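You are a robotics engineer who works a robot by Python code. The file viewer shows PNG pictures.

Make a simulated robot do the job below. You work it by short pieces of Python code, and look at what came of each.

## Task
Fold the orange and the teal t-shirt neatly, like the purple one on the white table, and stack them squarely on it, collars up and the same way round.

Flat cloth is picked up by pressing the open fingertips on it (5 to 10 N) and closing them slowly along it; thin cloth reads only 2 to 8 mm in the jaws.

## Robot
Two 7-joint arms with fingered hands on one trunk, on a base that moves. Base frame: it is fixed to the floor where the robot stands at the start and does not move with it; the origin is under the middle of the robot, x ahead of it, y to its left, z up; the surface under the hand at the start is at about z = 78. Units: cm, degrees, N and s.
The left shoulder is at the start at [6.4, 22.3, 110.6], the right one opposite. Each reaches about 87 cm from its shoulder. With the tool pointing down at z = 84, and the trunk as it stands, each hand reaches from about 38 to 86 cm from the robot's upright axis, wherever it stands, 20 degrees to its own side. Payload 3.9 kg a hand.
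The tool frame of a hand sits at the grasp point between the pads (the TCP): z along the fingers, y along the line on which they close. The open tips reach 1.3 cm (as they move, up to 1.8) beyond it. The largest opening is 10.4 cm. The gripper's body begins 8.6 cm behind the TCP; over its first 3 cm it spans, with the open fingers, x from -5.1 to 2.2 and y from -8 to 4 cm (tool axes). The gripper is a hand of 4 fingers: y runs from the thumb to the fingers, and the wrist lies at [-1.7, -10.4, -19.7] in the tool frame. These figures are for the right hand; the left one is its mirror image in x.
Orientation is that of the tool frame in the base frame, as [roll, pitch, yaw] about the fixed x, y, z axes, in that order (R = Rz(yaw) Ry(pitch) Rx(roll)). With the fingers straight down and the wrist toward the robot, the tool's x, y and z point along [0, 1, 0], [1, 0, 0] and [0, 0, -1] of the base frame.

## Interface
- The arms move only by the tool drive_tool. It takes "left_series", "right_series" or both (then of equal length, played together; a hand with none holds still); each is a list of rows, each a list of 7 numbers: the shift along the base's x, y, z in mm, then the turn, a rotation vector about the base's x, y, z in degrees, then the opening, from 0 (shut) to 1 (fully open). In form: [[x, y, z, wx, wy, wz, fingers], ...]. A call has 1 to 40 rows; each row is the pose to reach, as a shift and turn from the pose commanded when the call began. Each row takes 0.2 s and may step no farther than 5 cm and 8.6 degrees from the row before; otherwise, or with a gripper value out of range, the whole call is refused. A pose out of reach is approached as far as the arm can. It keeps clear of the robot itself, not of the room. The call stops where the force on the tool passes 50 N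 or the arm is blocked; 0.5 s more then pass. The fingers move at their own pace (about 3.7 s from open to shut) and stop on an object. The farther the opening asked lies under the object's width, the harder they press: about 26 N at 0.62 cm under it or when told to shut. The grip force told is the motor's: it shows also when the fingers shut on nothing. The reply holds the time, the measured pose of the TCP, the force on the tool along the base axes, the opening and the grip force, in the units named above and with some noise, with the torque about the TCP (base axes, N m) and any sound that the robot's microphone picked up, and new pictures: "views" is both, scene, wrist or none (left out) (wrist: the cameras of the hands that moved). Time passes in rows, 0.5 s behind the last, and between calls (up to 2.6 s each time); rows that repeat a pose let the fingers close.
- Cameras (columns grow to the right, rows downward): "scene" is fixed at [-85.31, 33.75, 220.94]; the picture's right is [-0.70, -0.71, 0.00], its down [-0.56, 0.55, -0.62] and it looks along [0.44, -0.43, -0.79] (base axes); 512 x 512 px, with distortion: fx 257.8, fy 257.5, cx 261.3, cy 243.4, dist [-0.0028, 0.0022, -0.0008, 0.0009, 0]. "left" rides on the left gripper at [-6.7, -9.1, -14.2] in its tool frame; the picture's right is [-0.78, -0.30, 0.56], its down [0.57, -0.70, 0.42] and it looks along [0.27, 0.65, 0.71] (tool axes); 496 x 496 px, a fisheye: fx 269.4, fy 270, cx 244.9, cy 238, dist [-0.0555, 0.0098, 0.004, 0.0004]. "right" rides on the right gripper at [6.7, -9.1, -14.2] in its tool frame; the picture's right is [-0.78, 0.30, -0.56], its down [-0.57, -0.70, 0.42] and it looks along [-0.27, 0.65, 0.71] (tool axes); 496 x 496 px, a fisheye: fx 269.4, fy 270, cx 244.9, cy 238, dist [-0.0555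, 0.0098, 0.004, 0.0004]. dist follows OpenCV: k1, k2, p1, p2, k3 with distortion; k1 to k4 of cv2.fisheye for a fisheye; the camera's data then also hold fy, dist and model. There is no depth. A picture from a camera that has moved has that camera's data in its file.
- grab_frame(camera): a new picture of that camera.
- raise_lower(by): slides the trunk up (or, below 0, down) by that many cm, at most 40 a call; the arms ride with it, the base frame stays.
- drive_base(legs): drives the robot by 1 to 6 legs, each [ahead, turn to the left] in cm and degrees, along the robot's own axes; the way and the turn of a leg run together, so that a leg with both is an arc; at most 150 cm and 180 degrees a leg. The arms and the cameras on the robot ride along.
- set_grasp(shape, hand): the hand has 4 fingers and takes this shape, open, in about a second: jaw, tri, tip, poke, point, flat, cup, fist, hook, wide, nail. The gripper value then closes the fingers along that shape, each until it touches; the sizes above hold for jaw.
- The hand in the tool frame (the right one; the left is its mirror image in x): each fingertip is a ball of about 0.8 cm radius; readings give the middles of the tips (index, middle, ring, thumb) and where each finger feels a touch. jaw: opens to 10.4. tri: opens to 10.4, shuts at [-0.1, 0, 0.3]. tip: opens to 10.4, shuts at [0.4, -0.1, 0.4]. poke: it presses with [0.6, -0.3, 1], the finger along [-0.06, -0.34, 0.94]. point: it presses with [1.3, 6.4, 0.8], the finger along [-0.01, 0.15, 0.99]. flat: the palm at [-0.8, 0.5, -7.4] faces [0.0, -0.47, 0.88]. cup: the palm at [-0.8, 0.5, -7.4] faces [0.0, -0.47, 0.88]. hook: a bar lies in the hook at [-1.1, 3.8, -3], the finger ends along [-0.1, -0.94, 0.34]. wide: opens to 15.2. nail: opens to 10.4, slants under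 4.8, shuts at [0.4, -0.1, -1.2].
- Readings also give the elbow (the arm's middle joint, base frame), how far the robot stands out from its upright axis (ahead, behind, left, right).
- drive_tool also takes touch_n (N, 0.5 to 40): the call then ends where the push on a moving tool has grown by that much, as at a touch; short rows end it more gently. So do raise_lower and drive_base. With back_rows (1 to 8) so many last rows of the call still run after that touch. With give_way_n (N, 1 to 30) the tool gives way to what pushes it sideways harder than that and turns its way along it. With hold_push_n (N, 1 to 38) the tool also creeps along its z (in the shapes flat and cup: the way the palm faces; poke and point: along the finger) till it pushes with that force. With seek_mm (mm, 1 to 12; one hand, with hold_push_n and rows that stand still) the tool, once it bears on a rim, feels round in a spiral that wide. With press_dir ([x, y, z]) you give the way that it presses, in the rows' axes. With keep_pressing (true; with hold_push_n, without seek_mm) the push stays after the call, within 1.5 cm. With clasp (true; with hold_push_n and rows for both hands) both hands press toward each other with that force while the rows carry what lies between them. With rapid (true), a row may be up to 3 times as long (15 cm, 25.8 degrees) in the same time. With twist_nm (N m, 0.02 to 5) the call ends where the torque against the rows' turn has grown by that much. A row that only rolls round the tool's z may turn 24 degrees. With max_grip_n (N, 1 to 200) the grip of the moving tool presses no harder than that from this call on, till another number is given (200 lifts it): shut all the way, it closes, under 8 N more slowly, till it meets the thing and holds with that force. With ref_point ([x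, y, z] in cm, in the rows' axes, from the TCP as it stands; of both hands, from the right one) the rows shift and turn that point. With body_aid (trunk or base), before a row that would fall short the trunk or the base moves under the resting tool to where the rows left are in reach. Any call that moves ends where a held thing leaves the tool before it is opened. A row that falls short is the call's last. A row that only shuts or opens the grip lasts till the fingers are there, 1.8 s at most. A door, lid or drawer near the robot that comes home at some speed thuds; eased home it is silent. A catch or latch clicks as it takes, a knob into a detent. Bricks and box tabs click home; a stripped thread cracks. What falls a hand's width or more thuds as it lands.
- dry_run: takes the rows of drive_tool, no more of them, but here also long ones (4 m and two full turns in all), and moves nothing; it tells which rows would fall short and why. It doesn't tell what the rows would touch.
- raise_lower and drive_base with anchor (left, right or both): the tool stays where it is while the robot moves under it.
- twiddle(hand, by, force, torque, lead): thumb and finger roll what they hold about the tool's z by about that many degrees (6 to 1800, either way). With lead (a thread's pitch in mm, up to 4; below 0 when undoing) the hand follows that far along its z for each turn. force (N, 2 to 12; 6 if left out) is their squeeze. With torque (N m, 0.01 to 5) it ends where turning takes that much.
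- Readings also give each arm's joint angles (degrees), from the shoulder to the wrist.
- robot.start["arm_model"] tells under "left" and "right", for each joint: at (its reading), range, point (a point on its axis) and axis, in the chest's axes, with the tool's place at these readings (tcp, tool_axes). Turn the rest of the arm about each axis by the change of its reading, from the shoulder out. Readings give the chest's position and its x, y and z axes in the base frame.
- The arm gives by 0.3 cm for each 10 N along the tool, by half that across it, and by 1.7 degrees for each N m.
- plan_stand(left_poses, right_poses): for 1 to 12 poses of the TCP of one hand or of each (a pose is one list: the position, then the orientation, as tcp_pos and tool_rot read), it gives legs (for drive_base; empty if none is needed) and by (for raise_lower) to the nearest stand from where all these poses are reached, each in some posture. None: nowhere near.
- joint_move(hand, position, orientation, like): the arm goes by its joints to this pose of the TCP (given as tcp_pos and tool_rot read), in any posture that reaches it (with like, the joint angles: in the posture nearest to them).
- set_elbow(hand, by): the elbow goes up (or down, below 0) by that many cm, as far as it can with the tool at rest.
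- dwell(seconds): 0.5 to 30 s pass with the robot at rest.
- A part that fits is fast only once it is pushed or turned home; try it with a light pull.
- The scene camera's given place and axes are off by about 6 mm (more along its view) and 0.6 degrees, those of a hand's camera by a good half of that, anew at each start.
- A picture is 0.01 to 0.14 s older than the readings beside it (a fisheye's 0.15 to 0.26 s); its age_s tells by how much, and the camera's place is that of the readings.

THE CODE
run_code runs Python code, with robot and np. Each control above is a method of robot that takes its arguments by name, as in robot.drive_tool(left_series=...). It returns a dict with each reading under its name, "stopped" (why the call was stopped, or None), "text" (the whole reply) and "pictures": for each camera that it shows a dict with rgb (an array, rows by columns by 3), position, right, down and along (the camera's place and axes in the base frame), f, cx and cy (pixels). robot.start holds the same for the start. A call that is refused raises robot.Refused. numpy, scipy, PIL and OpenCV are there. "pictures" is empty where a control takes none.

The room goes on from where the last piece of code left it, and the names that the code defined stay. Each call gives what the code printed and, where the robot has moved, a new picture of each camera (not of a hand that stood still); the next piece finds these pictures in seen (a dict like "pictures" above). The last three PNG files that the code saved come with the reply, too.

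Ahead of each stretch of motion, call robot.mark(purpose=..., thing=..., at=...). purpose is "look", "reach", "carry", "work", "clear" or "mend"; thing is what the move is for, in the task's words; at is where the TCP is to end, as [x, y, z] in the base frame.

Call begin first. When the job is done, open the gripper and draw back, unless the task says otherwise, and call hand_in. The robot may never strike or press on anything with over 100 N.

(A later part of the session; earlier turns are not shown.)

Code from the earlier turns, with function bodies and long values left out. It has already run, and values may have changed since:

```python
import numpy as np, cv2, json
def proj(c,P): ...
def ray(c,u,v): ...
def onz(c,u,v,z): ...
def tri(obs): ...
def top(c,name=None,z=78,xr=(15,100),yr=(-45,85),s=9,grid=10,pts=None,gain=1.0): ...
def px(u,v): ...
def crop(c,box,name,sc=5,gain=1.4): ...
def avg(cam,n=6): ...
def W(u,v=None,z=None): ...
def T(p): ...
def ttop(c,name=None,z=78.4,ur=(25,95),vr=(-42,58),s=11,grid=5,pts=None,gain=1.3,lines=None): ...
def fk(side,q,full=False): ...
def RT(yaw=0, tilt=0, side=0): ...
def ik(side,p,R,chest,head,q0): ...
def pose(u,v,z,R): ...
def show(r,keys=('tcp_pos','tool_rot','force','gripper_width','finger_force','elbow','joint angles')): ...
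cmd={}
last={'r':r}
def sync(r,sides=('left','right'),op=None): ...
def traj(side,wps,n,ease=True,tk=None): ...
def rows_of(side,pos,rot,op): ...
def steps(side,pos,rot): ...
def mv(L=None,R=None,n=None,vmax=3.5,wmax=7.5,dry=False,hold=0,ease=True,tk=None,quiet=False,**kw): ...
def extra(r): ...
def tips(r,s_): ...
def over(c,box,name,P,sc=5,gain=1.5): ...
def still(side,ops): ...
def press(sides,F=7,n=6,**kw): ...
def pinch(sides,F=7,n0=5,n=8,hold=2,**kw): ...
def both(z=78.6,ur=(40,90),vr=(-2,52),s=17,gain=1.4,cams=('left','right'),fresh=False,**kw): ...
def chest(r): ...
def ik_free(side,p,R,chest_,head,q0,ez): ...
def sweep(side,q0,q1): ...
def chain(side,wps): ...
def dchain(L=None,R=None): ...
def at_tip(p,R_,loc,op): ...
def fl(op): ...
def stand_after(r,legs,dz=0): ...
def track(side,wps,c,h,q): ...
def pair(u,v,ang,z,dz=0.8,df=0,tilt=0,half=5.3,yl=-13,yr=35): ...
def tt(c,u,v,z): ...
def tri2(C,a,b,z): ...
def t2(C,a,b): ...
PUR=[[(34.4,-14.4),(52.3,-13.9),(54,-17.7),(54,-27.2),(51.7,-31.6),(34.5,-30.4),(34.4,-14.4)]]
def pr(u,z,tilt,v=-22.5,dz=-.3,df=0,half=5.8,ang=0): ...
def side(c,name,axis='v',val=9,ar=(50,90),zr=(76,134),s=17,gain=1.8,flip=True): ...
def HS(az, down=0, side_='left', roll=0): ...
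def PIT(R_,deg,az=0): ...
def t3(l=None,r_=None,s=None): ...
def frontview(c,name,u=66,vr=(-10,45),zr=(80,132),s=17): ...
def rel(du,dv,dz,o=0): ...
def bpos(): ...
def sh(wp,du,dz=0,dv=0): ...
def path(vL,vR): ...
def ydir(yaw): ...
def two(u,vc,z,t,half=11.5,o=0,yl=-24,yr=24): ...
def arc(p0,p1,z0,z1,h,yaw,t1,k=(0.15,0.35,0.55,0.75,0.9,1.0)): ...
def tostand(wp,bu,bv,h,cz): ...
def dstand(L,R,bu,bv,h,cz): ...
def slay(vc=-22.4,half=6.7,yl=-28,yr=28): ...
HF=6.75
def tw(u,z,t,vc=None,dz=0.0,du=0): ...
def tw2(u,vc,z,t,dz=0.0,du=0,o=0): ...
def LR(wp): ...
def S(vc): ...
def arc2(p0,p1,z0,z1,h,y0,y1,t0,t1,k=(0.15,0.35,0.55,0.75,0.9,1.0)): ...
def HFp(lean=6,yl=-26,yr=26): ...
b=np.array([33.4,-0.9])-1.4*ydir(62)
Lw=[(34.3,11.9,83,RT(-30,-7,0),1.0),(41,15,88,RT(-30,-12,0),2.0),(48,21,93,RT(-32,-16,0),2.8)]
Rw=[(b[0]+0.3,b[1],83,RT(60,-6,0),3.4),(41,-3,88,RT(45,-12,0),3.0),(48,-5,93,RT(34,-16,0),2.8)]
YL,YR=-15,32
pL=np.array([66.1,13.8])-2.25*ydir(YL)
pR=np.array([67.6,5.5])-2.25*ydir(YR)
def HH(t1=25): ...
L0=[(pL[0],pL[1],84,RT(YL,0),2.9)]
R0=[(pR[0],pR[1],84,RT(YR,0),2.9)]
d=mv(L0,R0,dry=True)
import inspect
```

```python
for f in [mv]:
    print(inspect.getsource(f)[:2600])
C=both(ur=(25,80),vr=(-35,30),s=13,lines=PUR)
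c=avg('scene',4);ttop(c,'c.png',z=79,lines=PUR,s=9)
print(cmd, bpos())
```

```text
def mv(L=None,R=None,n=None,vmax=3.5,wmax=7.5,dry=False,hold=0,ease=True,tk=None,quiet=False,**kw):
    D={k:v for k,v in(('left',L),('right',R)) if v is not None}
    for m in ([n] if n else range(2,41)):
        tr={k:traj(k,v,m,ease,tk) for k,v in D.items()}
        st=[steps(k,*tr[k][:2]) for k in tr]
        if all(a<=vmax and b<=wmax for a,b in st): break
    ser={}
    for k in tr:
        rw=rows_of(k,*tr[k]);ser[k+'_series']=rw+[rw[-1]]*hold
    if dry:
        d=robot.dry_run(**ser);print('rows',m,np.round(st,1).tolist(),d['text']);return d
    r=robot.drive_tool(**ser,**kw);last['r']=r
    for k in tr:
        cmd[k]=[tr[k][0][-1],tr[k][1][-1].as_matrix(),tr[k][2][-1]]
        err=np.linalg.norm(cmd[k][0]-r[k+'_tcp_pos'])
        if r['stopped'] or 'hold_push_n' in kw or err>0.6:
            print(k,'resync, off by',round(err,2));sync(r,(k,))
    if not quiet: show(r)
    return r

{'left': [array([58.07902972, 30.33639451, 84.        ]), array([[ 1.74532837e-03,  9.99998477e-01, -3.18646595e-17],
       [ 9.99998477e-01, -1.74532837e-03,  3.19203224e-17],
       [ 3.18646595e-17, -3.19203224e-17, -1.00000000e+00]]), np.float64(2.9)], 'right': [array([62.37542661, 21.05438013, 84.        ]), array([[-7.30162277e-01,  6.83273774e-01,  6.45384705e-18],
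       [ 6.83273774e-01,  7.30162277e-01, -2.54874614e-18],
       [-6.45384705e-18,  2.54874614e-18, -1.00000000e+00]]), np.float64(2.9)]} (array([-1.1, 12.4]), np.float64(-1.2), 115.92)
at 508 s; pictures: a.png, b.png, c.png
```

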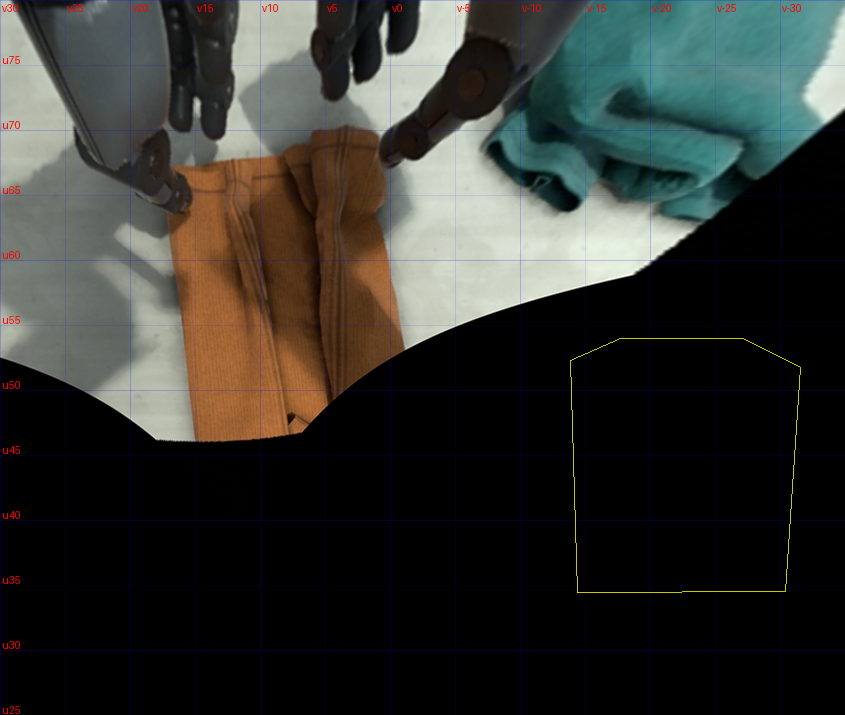

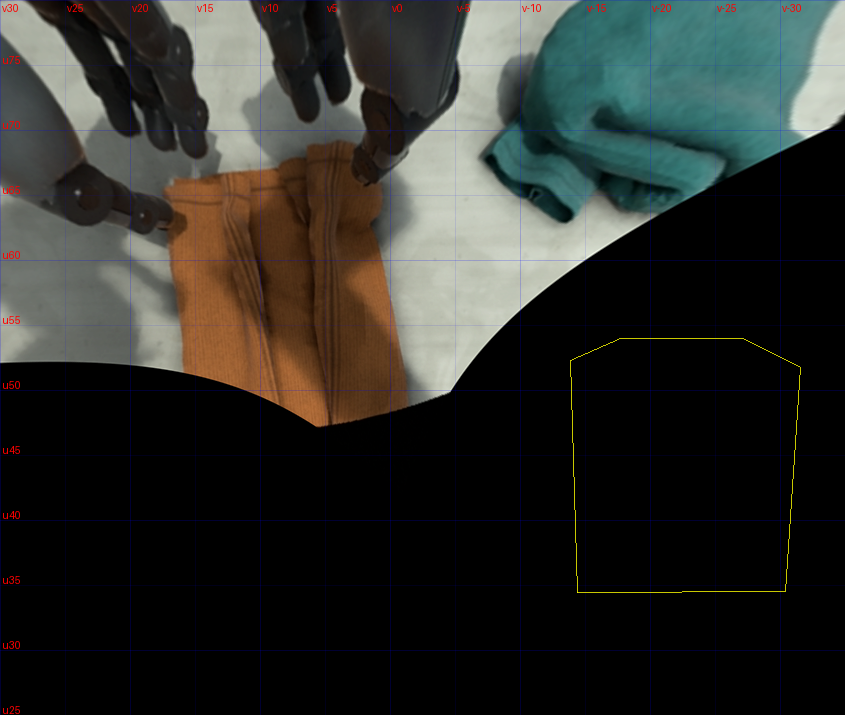

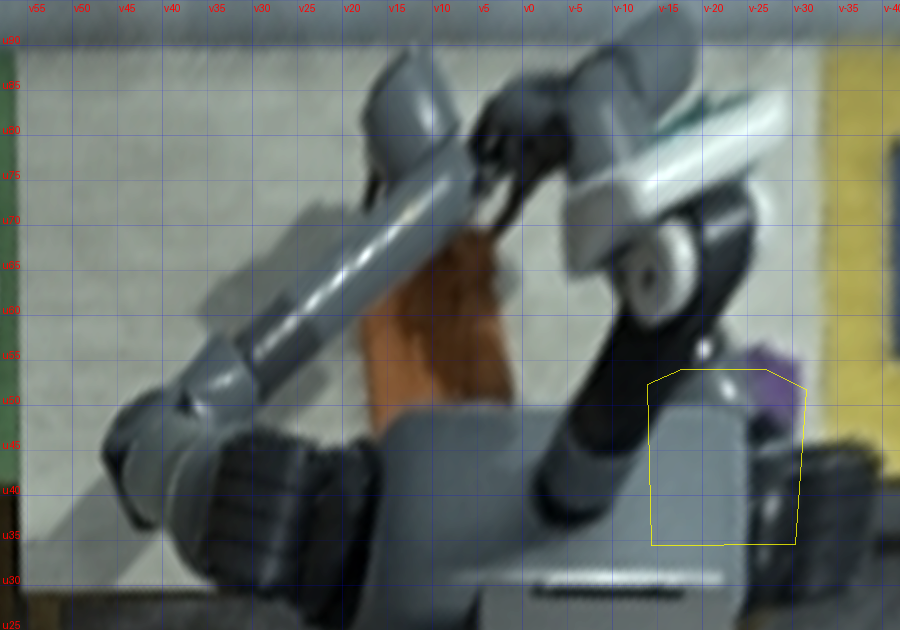

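```python
robot.mark(purpose="reach",thing="hem of the orange t-shirt",at=list(W(pL[0],pL[1],79.8)))
r=mv(L=[(pL[0],pL[1],80.4,RT(YL,0),2.9)],R=[(pR[0],pR[1],79.9,RT(YR,0),2.9)],vmax=1.5,quiet=True)
r=pinch(['left','right'],F=8)
show(r)
C=both(ur=(45,80),vr=(-12,28),s=20)
```

```text
t 514.4 stopped: None base [-4.27, 11.67, 13.7] chest [-4.4, 11.84, 115.92]
left T [63.9  14.26 80.  ] rot [179.3, 0.3, 89.8] F [1.4, -0.3, 8.4] w 0.46 ff 25.7 elb [27. 41. 96.] q [38.4, 21.9, -46.3, 85.5, 19.2, -65.6, 41.2]
right T [65.64  4.45 79.32] rot [179.4, -0.1, 137.3] F [-0.1, 0.5, 9.1] w 0.41 ff 25.7 elb [ 25. -16.  95.] q [35.3, 18.6, -30.9, 80.4, 32.5, -62.8, 3.1]
at 514 s; pictures: scene, right, left, a.png, b.png
```

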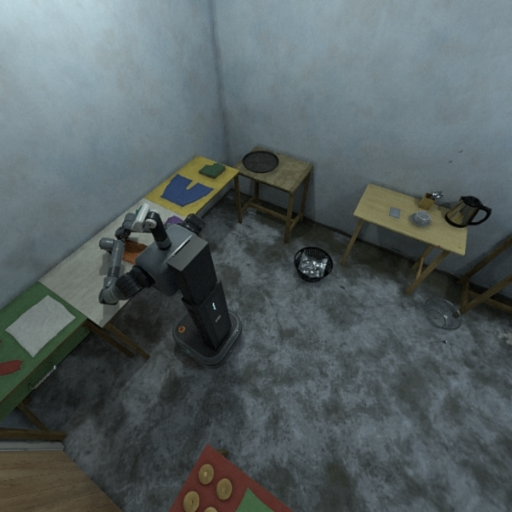

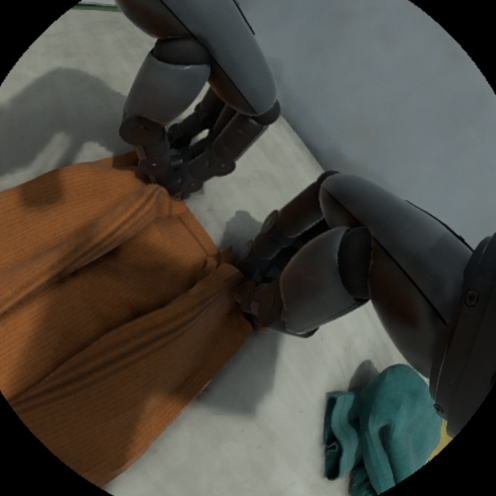

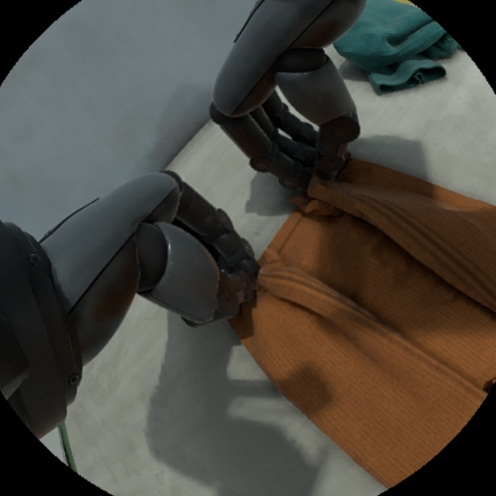

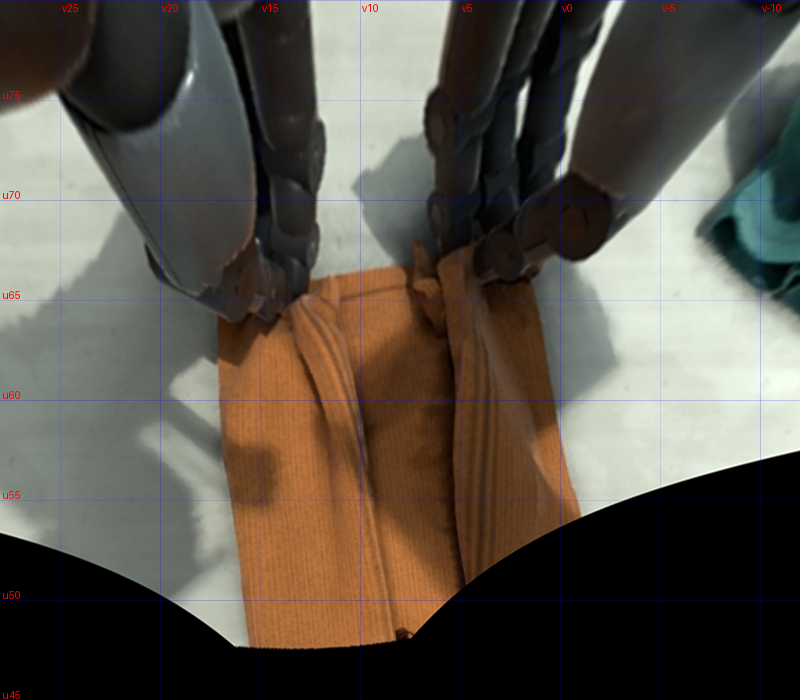

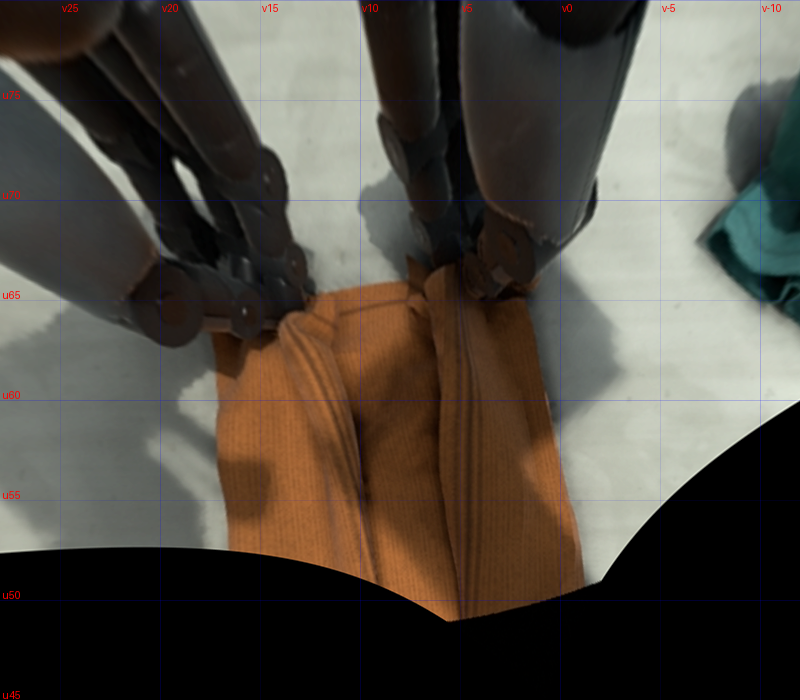

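```python
AX=np.array([np.cos(np.radians(6.5)),np.sin(np.radians(6.5))])
qL=np.array([63.9,14.26]);qR=np.array([65.64,4.45])
def HW(s,z,t,o=0,ds=0,dv=0):
    a=qL+AX*s+np.array([-AX[1],AX[0]])*dv;b=qR+AX*(s+ds)+np.array([-AX[1],AX[0]])*dv
    return (a[0],a[1],z,RT(YL,t),o),(b[0],b[1],z-0.55,RT(YR,t),o)
L,R=LR([HW(1.5,80.9,0),HW(5.5,81.8,0),HW(4.5,84,0),HW(-1,88.5,5),HW(-7.5,92.3,12)])
d=mv(L=L,R=R,vmax=1.6,dry=True)
if 'every row' in d['text']:
    robot.mark(purpose="work",thing="fold the orange t-shirt in half",at=list(W(*L[-1][:3])))
    r=mv(L=L,R=R,vmax=1.6)
    C=both(ur=(25,75),vr=(-15,30),s=17)
```

```text
rows 31 [[1.6, 1.1], [1.6, 1.1]] every row is in reach
left fingertips at the last pose, as now bent (base frame): [[51.9, 26.8, 91.6], [52.1, 28.7, 91.5], [51.6, 30.6, 91.7], [51.1, 27.5, 91.8]]
right fingertips at the last pose, as now bent (base frame): [[55.5, 19.7, 90.9], [56.5, 17.9, 91.1], [57.8, 16.6, 91.2], [55.1, 18.1, 91.0]]
left resync, off by 0.68
right resync, off by 0.64
t 521.2 stopped: None base [-4.27, 11.67, 13.7] chest [-4.18, 11.89, 115.9]
left T [56.45 13.53 91.63] rot [168.9, -0.1, 90.2] F [0.0, -0.2, 0.0] w 0.38 ff 26.1 elb [25. 44. 95.] q [31.6, 27.9, -44.5, 116.1, 9.1, -79.9, 48.1]
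right T [58.2   3.43 91.13] rot [168.5, 0.0, 136.5] F [0.1, 0.3, 0.3] w 0.0 ff 25.7 elb [ 20. -20.  92.] q [22.2, 25.0, -24.2, 115.5, 28.4, -72.6, 10.4]
at 524 s; pictures: scene, right, left, a.png, b.png
```

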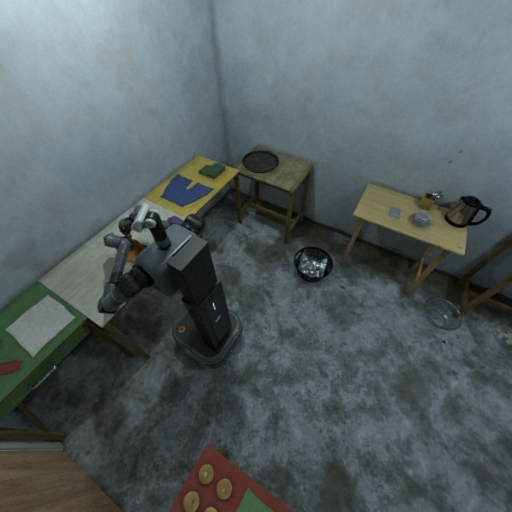

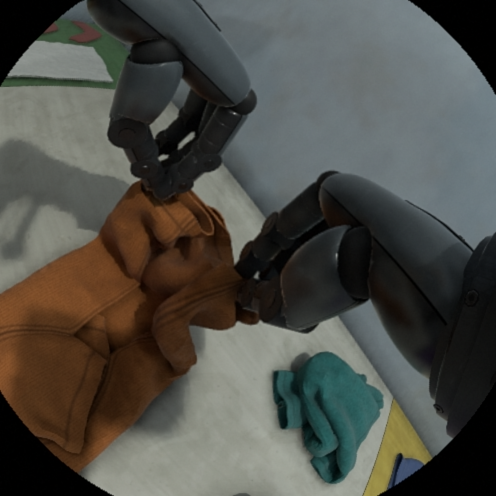

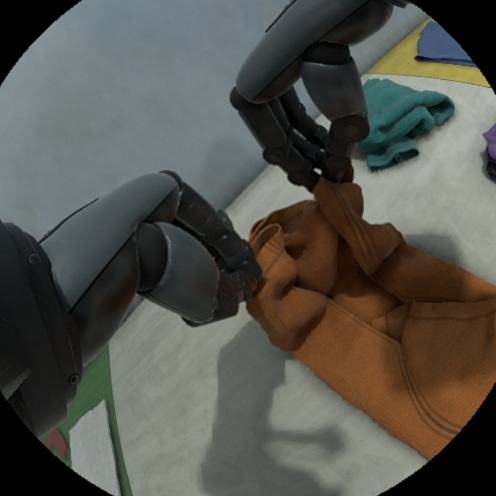

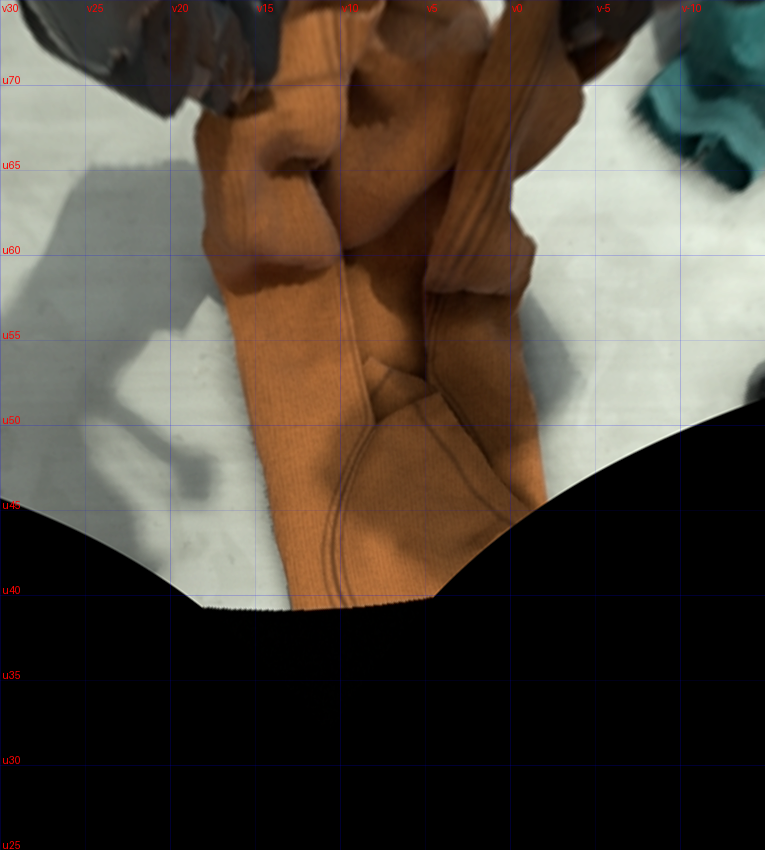

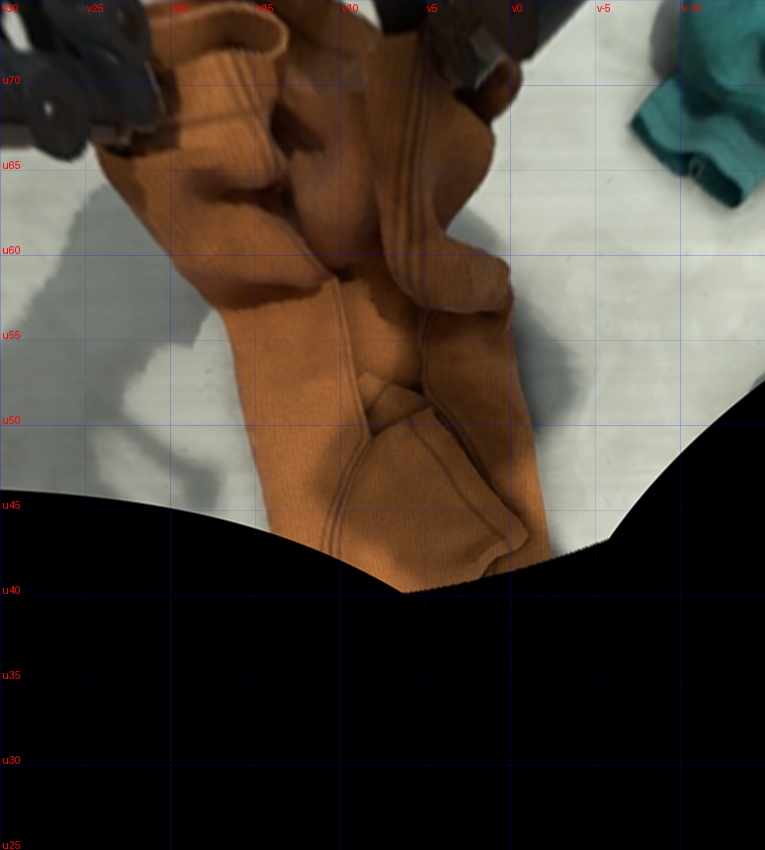

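```python
crop(C['left'],(200,140,440,400),'a.png',3.6,1.6)
crop(C['right'],(70,150,310,410),'b.png',3.6,1.6)
```

```text
at 524 s; pictures: a.png, b.png
```

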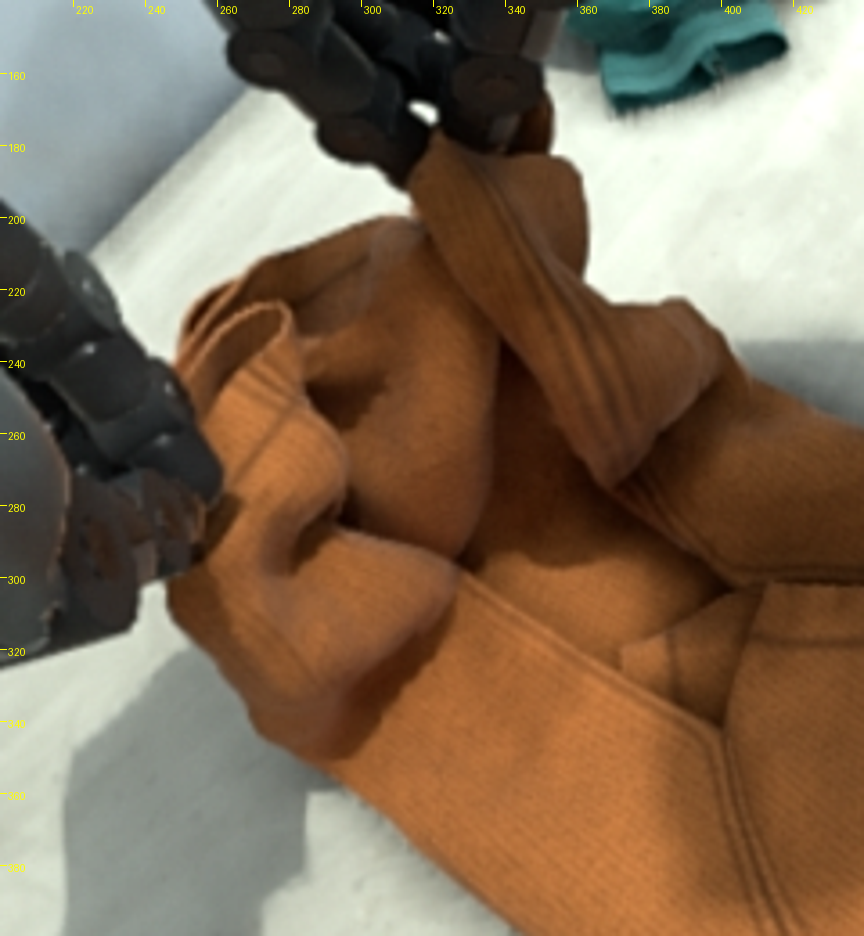

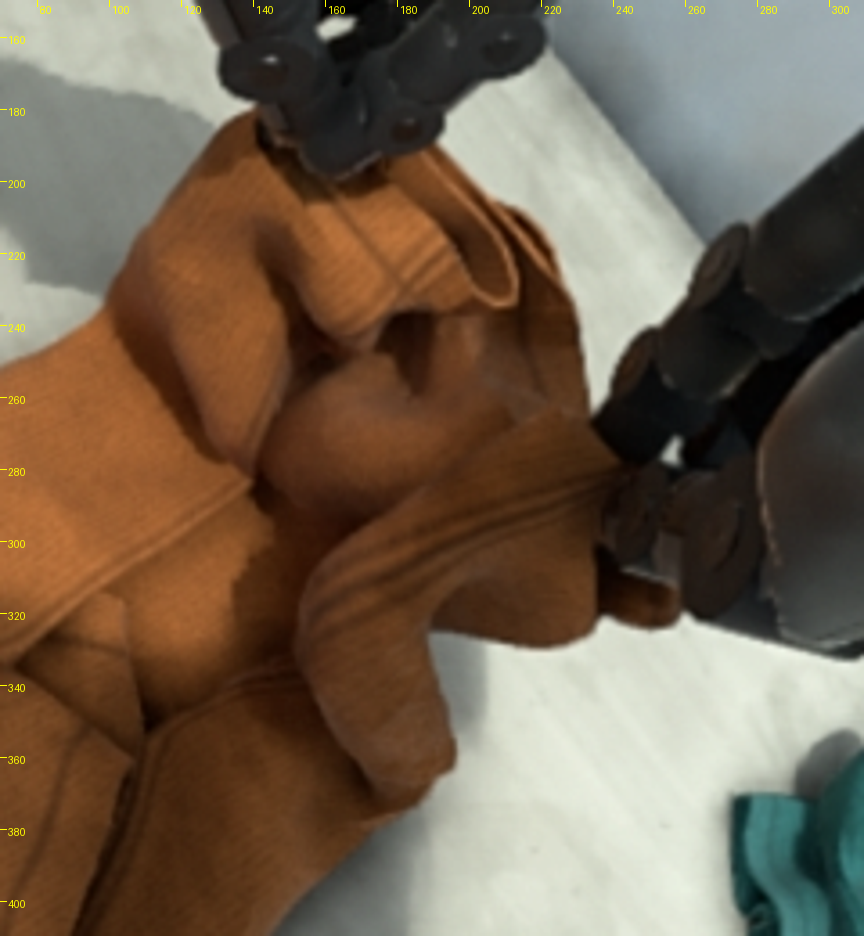

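```python
P={'flapL hem/seam corner':((279,227),(211,233)),
'flapL foot':((326,297),(139,283)),
'flapR bulge tip':((368,274),(153,328)),
'flapR outer bulge':((390,225),(190,368)),
'flapR upper lump':((358,190),(228,325)),
'sleeve corner':((373,322),(103,316)),
'armpit L':((400,343),(73,335)),
'cuff corner':((412,303),(107,360)),
'base hem':((300,203),(231,245)),
'base hem2':((310,200),(232,262)),
'base bulge bottom':((328,292),(143,283))}
for k,(a,b) in P.items(): print(k,t2(C,a,b))
r=last['r']
for s_ in('left','right'):
    print(s_,np.round([T(p) for p in tips(r,s_)],1).tolist(), np.round(T(C[s_]['position']),1))
c=avg('scene',6);crop(c,(95,205,185,295),'c.png',9,2.0)
```

```text
flapL hem/seam corner (array([60.3,  8.7, 90. ]), np.float64(2.1))
flapL foot (array([57.8,  9.8, 81.2]), np.float64(4.7))
flapR bulge tip (array([56.7,  5.3, 80.5]), np.float64(2.7))
flapR outer bulge (array([56.5,  0.7, 83.2]), np.float64(5.9))
flapR upper lump (array([57.5,  2.1, 89. ]), np.float64(3.2))
sleeve corner (array([52.9,  8.4, 80.1]), np.float64(2.5))
armpit L (array([49.4,  8. , 79.7]), np.float64(2.9))
cuff corner (array([51. ,  4.7, 80.4]), np.float64(3.0))
base hem (array([58.8,  6.5, 91.8]), np.float64(1.4))
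base hem2 (array([59.1,  5.6, 90.9]), np.float64(0.2))
base bulge bottom (array([57.7,  9.4, 82. ]), np.float64(3.8))
left [[57.1, 12.6, 91.5], [57.7, 14.4, 91.4], [57.6, 16.4, 91.6], [56.5, 13.4, 91.7]] [ 43.4   9.9 103.8]
right [[58.8, 4.8, 90.9], [59.0, 2.6, 91.0], [59.9, 1.0, 91.2], [58.2, 3.3, 91.0]] [ 44.7   3.  103.2]
at 524 s; pictures: c.png
```

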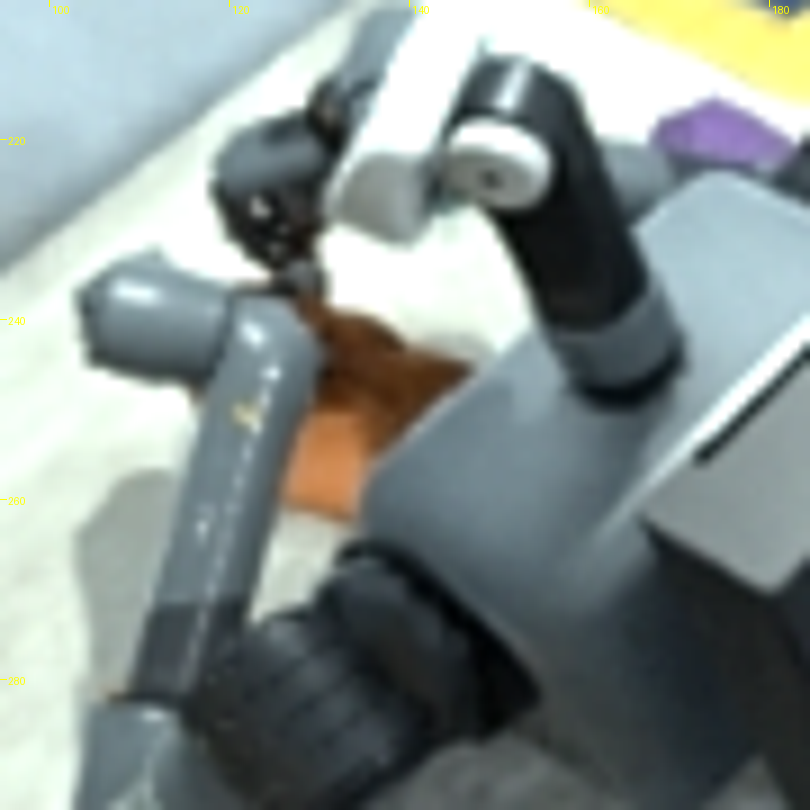

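```python
L,R=LR([HW(-12,92.3,17,dv=-0.2),HW(-16.5,90.3,22,dv=-0.4)])
d=mv(L=L,R=R,vmax=1.5,dry=True)
if 'every row' in d['text']:
    r=mv(L=L,R=R,vmax=1.5)
    C=both(z=79.3,ur=(25,70),vr=(-15,30),s=18)
```

```text
rows 8 [[1.4, 1.9], [1.4, 1.7]] every row is in reach
left fingertips at the last pose, as now bent (base frame): [[43.7, 23.1, 90.4], [43.9, 24.9, 90.4], [43.3, 26.8, 90.4], [42.9, 23.7, 90.5]]
right fingertips at the last pose, as now bent (base frame): [[47.3, 16.2, 89.7], [48.1, 14.3, 89.6], [49.4, 12.9, 89.8], [47.0, 14.6, 89.5]]
t 526.0 stopped: None base [-4.27, 11.67, 13.7] chest [-4.26, 11.84, 115.96]
left T [47.49 11.98 90.44] rot [157.7, -0.2, 90.0] F [0.0, -0.2, 0.1] w 0.38 ff 25.8 elb [17. 47. 92.] q [17.7, 31.5, -56.0, 129.5, -16.3, -75.3, 57.6]
right T [49.22  2.2  89.82] rot [158.0, -0.2, 137.0] F [0.3, 0.1, 0.4] w 0.0 ff 25.7 elb [  7. -22.  90.] q [-1.9, 27.8, -23.8, 134.8, 20.6, -59.4, 7.8]
at 526 s; pictures: scene, right, left, a.png, b.png
```

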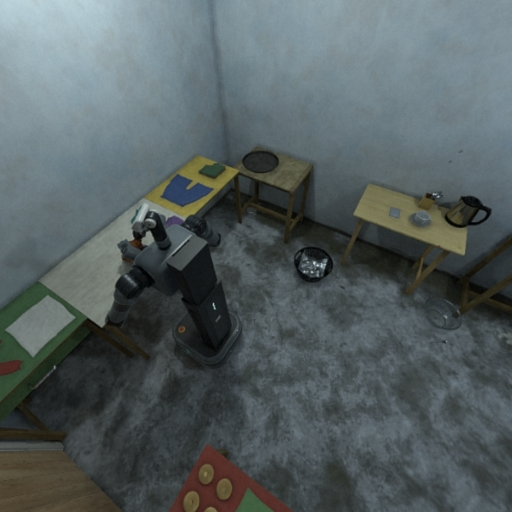

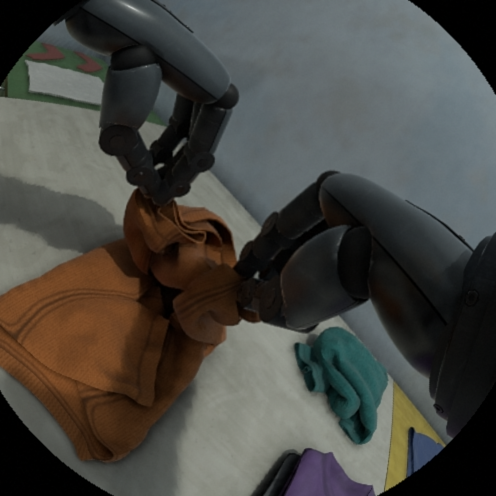

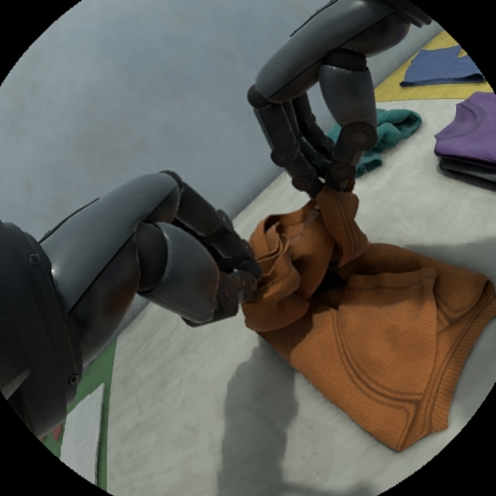

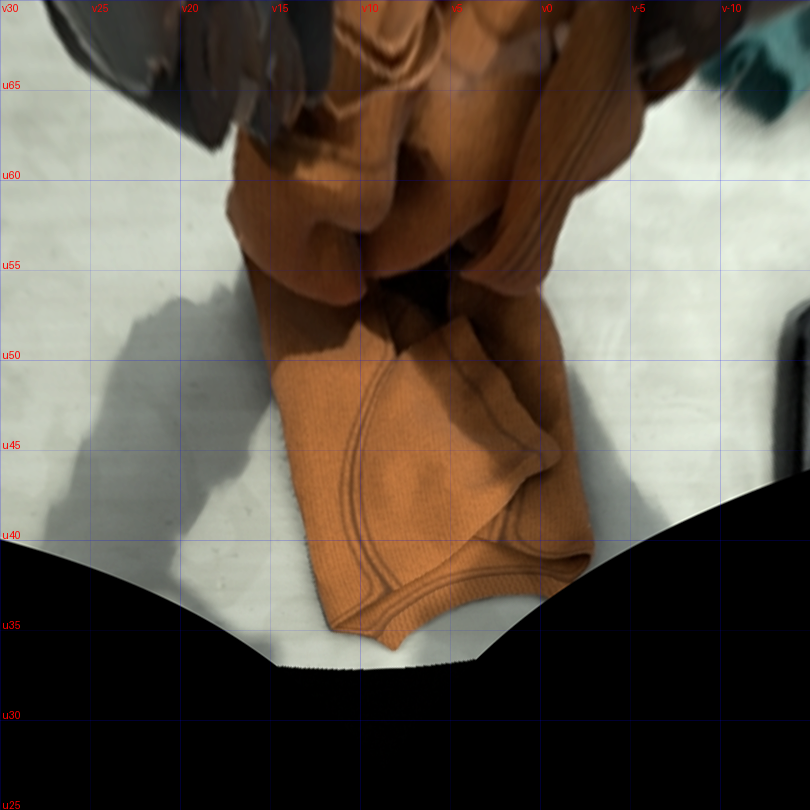

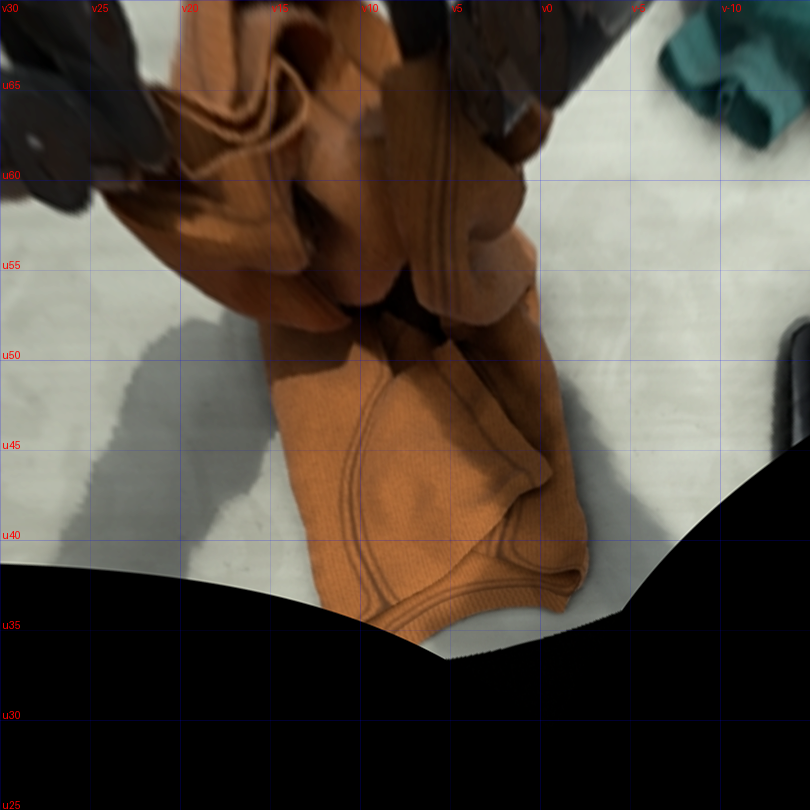

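```python
L=[(43.5,11.2,87.3,RT(YL+1,25),0),(40.3,10.6,82.6,RT(YL+2,25),0)]
R=[(45.3,0.9,86.8,RT(YR+1,25),0),(42.0,0.2,82.1,RT(YR+2,25),0)]
d=mv(L=L,R=R,vmax=1.3,dry=True)
if 'every row' in d['text']:
    r=mv(L=L,R=R,vmax=1.3)
    C=both(z=79.8,ur=(25,65),vr=(-15,25),s=20)
```

```text
rows 11 [[1.2, 0.7], [1.2, 0.7]] every row is in reach
left fingertips at the last pose, as now bent (base frame): [[37.1, 19.9, 82.7], [37.3, 21.7, 82.7], [36.5, 23.6, 82.8], [36.3, 20.5, 82.8]]
right fingertips at the last pose, as now bent (base frame): [[40.7, 12.4, 82.1], [41.6, 10.5, 82.0], [42.9, 9.2, 82.1], [40.5, 10.8, 81.9]]
t 529.0 stopped: None base [-4.27, 11.67, 13.7] chest [-4.24, 11.86, 115.99]
left T [40.28 10.61 82.65] rot [154.9, 0.0, 91.9] F [-0.2, 0.1, 0.5] w 0.38 ff 25.5 elb [11. 48. 90.] q [5.7, 32.4, -68.2, 124.7, -40.4, -68.8, 71.0]
right T [41.93  0.19 82.06] rot [154.8, -0.2, 138.6] F [0.3, 0.2, 0.7] w 0.0 ff 26.2 elb [ -4. -23.  92.] q [-23.8, 31.9, -25.0, 137.2, 19.4, -38.3, -1.8]
at 529 s; pictures: scene, right, left, a.png, b.png
```

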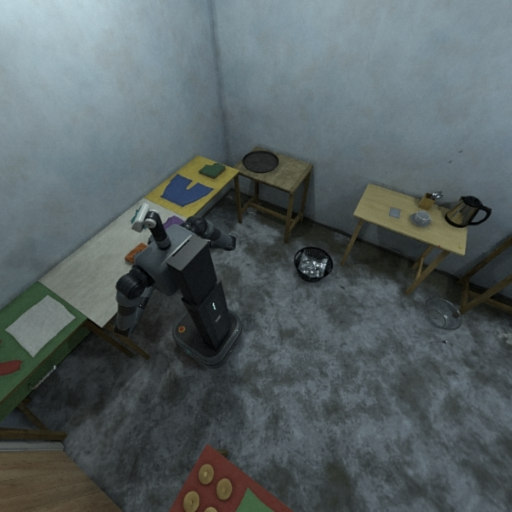

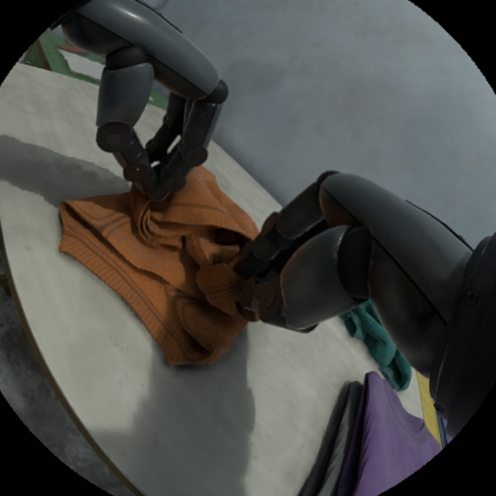

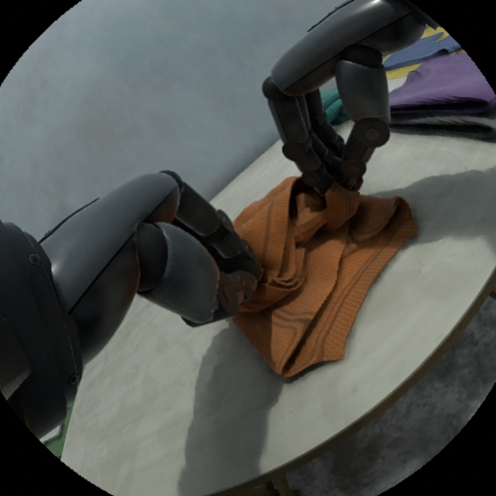

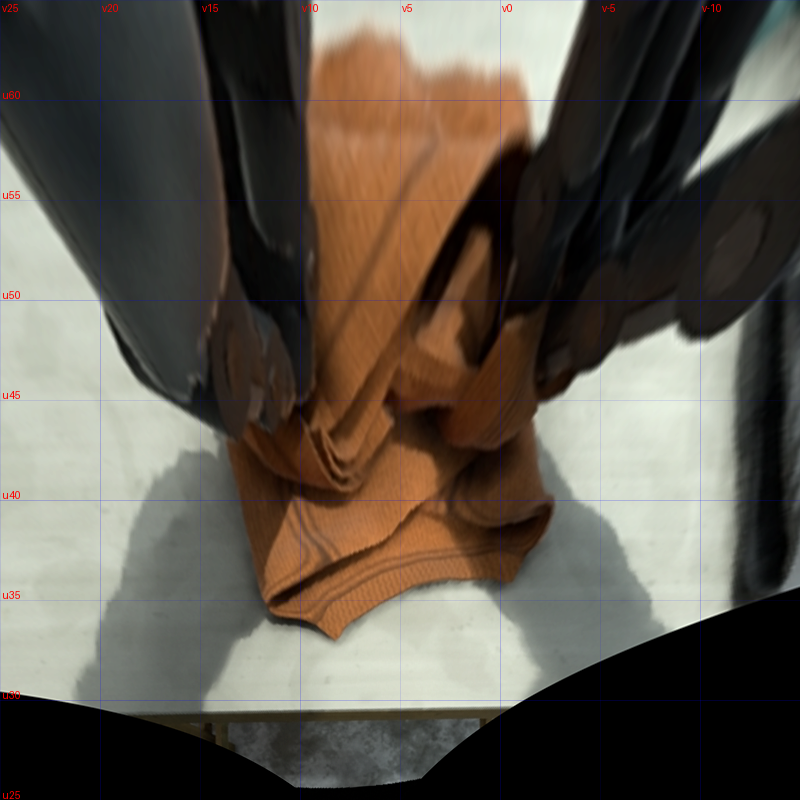

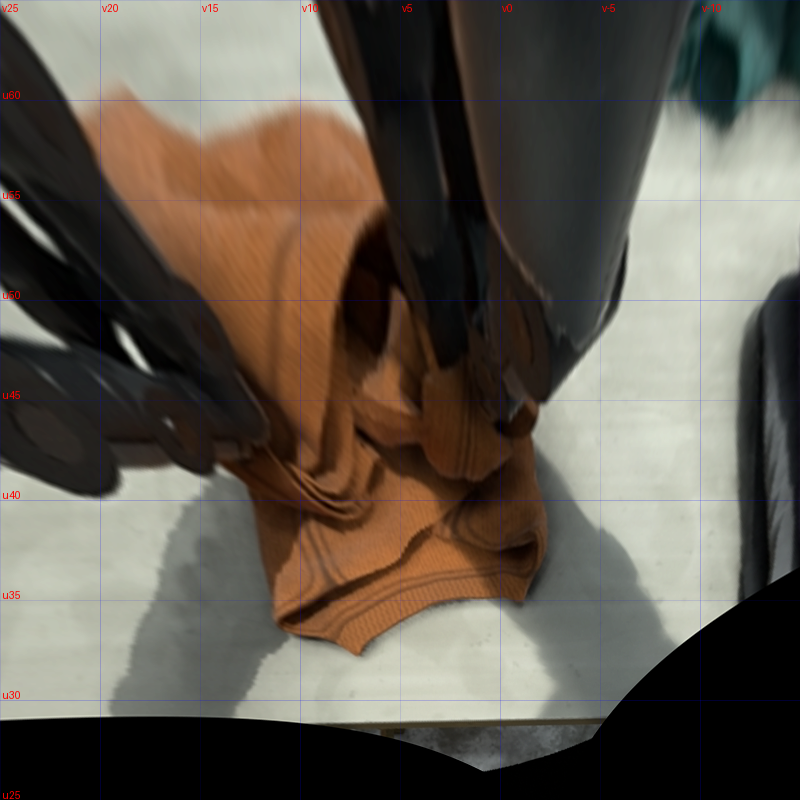

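```python
L=[(39.6,10.5,81.8,RT(YL+2,15),1.5),(38.3,10.3,81.5,RT(YL+2,5),2.8),(35.8,9.8,81.5,RT(YL+2,0),2.8),(35.3,10.0,84,RT(YL+2,0),2.8)]
R=[(41.3,0.1,81.3,RT(YR+2,15),1.5),(40.0,-0.2,81.0,RT(YR+2,5),2.8),(37.5,-0.7,81.0,RT(YR+2,0),2.8),(37.0,-1.0,83.5,RT(YR+2,0),2.8)]
d=mv(L=L,R=R,n=18,dry=True)
L2=L+[(40,13,90,RT(YL+2,0),2.8)];R2=R+[(42,-1,89,RT(YR+2,0),2.8)]
print(dchain(L2,R2))
```

```text
rows 18 [[0.9, 2.8], [0.9, 2.8]] every row is in reach
left fingertips at the last pose, as now bent (base frame): [[32.4, 18.0, 83.8], [32.5, 19.9, 83.7], [31.8, 21.7, 84.0], [31.6, 18.6, 84.2]]
right fingertips at the last pose, as now bent (base frame): [[36.1, 9.9, 83.0], [37.0, 8.0, 83.3], [38.4, 6.7, 83.5], [35.9, 8.3, 83.4]]
['every row is in reach']
True
at 529 s; pictures: scene
```

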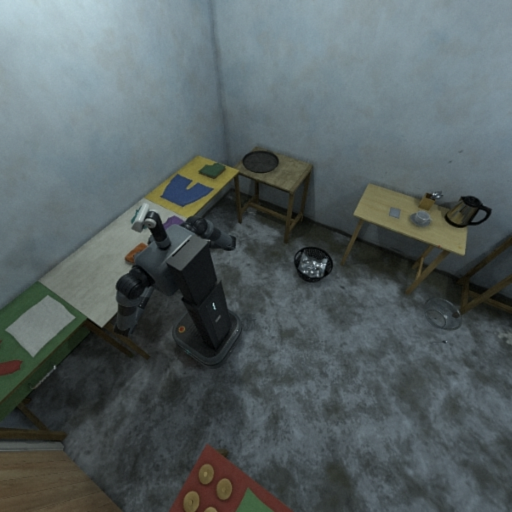

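```python
robot.mark(purpose="clear",thing="hem of the orange t-shirt",at=list(W(42,13,90)))
r=mv(L=L[:3],R=R[:3],n=14,quiet=True)
r=mv(L=[(35.6,10.0,84,RT(YL+2,0),2.8),(38,12,88,RT(YL+2,0),2.8),(44,14,90,RT(YL+2,0),2.8)],R=[(37.3,-1.0,83.5,RT(YR+2,0),2.8),(39.7,-1,87.5,RT(YR+2,0),2.8),(46,0,89.5,RT(YR+2,0),2.8)],vmax=2.2)
C=both(z=80,ur=(25,65),vr=(-15,25),s=20)
```

```text
t 535.1 stopped: None base [-4.27, 11.67, 13.7] chest [-4.25, 11.86, 115.95]
left T [43.96 14.   90.12] rot [179.6, -0.2, 91.8] F [-0.3, -0.3, -0.1] w 2.75 ff 0.0 elb [18. 42. 90.] q [18.5, 20.9, -46.6, 131.5, 2.3, -99.6, 45.5]
right T [ 4.599e+01 -2.000e-02  8.953e+01] rot [-179.9, 0.1, 138.9] F [0.2, 0.1, 0.5] w 2.78 ff 0.0 elb [ 12. -16.  88.] q [6.6, 15.1, -18.9, 133.3, 22.1, -95.3, 0.2]
at 535 s; pictures: scene, right, left, a.png, b.png
```

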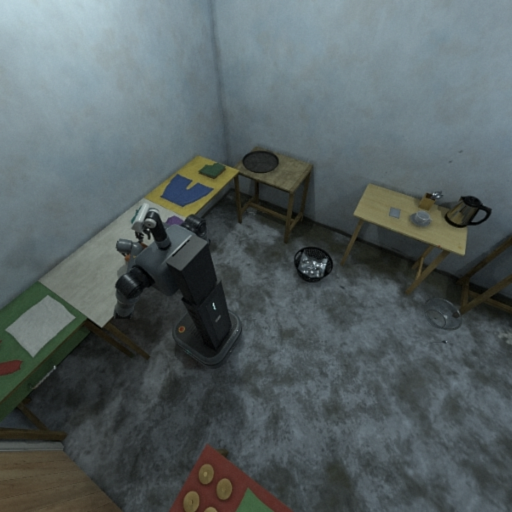

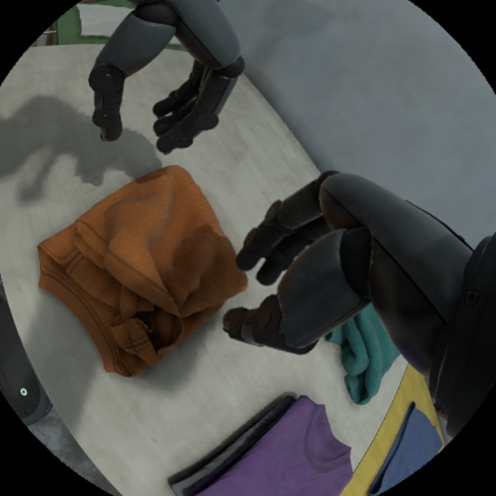

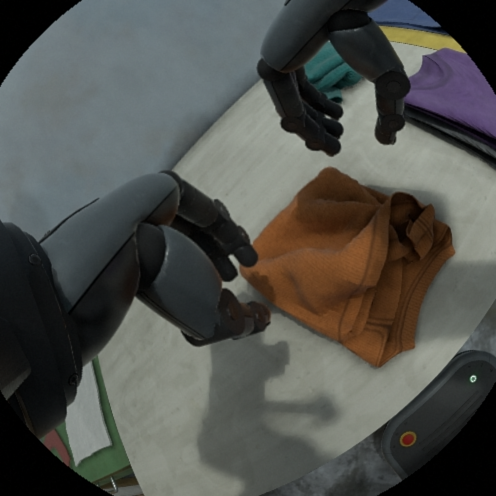

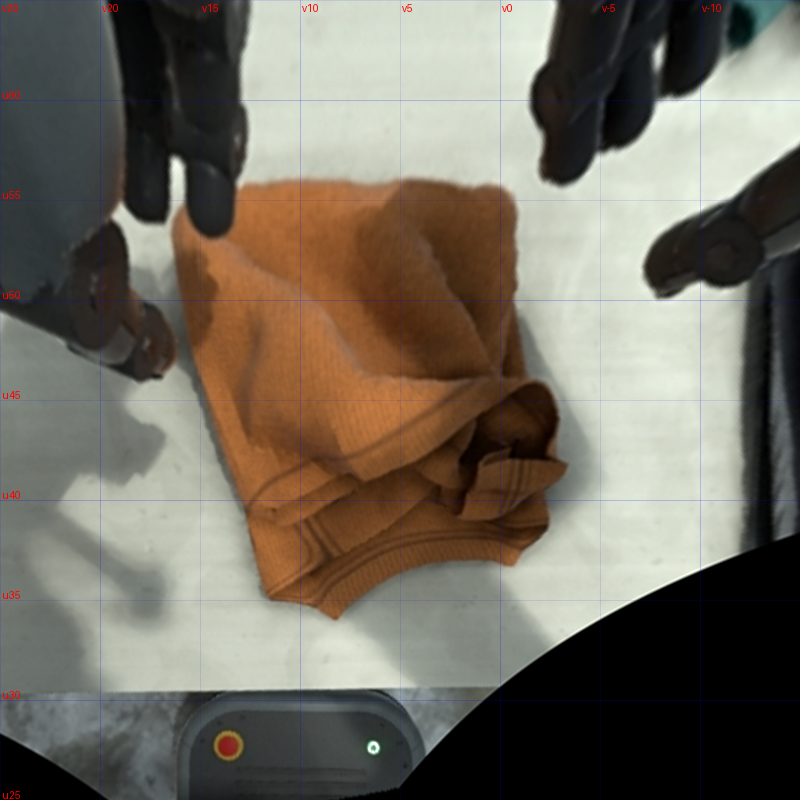

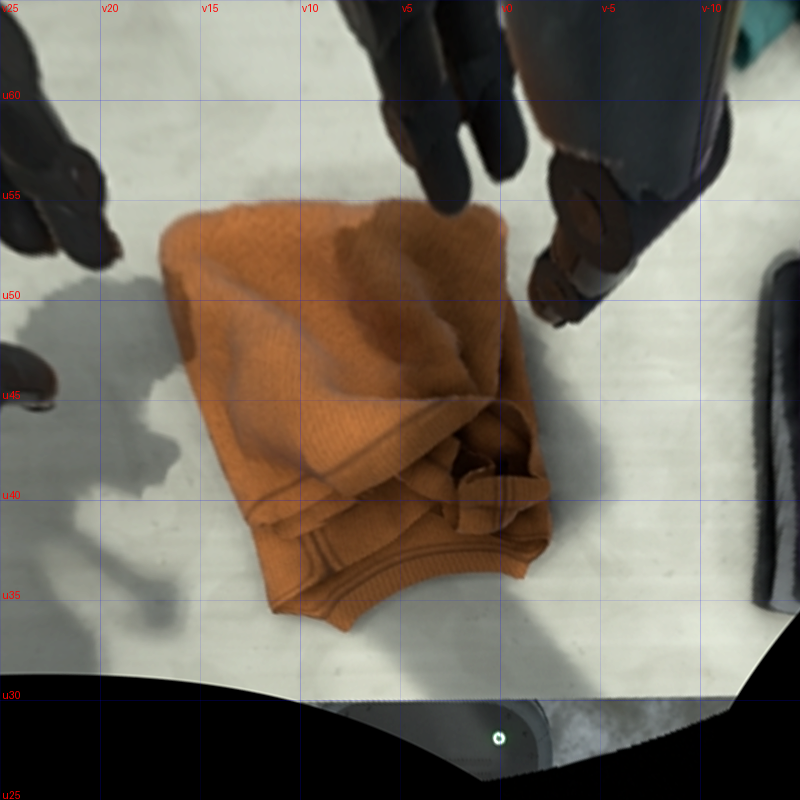

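```python
C={k:avg(k,6) for k in('left','right','scene')}
crop(C['left'],(330,160,470,300),'a.png',6.5,1.9)
crop(C['right'],(70,250,220,390),'b.png',6.2,1.9)
```

```text
at 535 s; pictures: a.png, b.png
```

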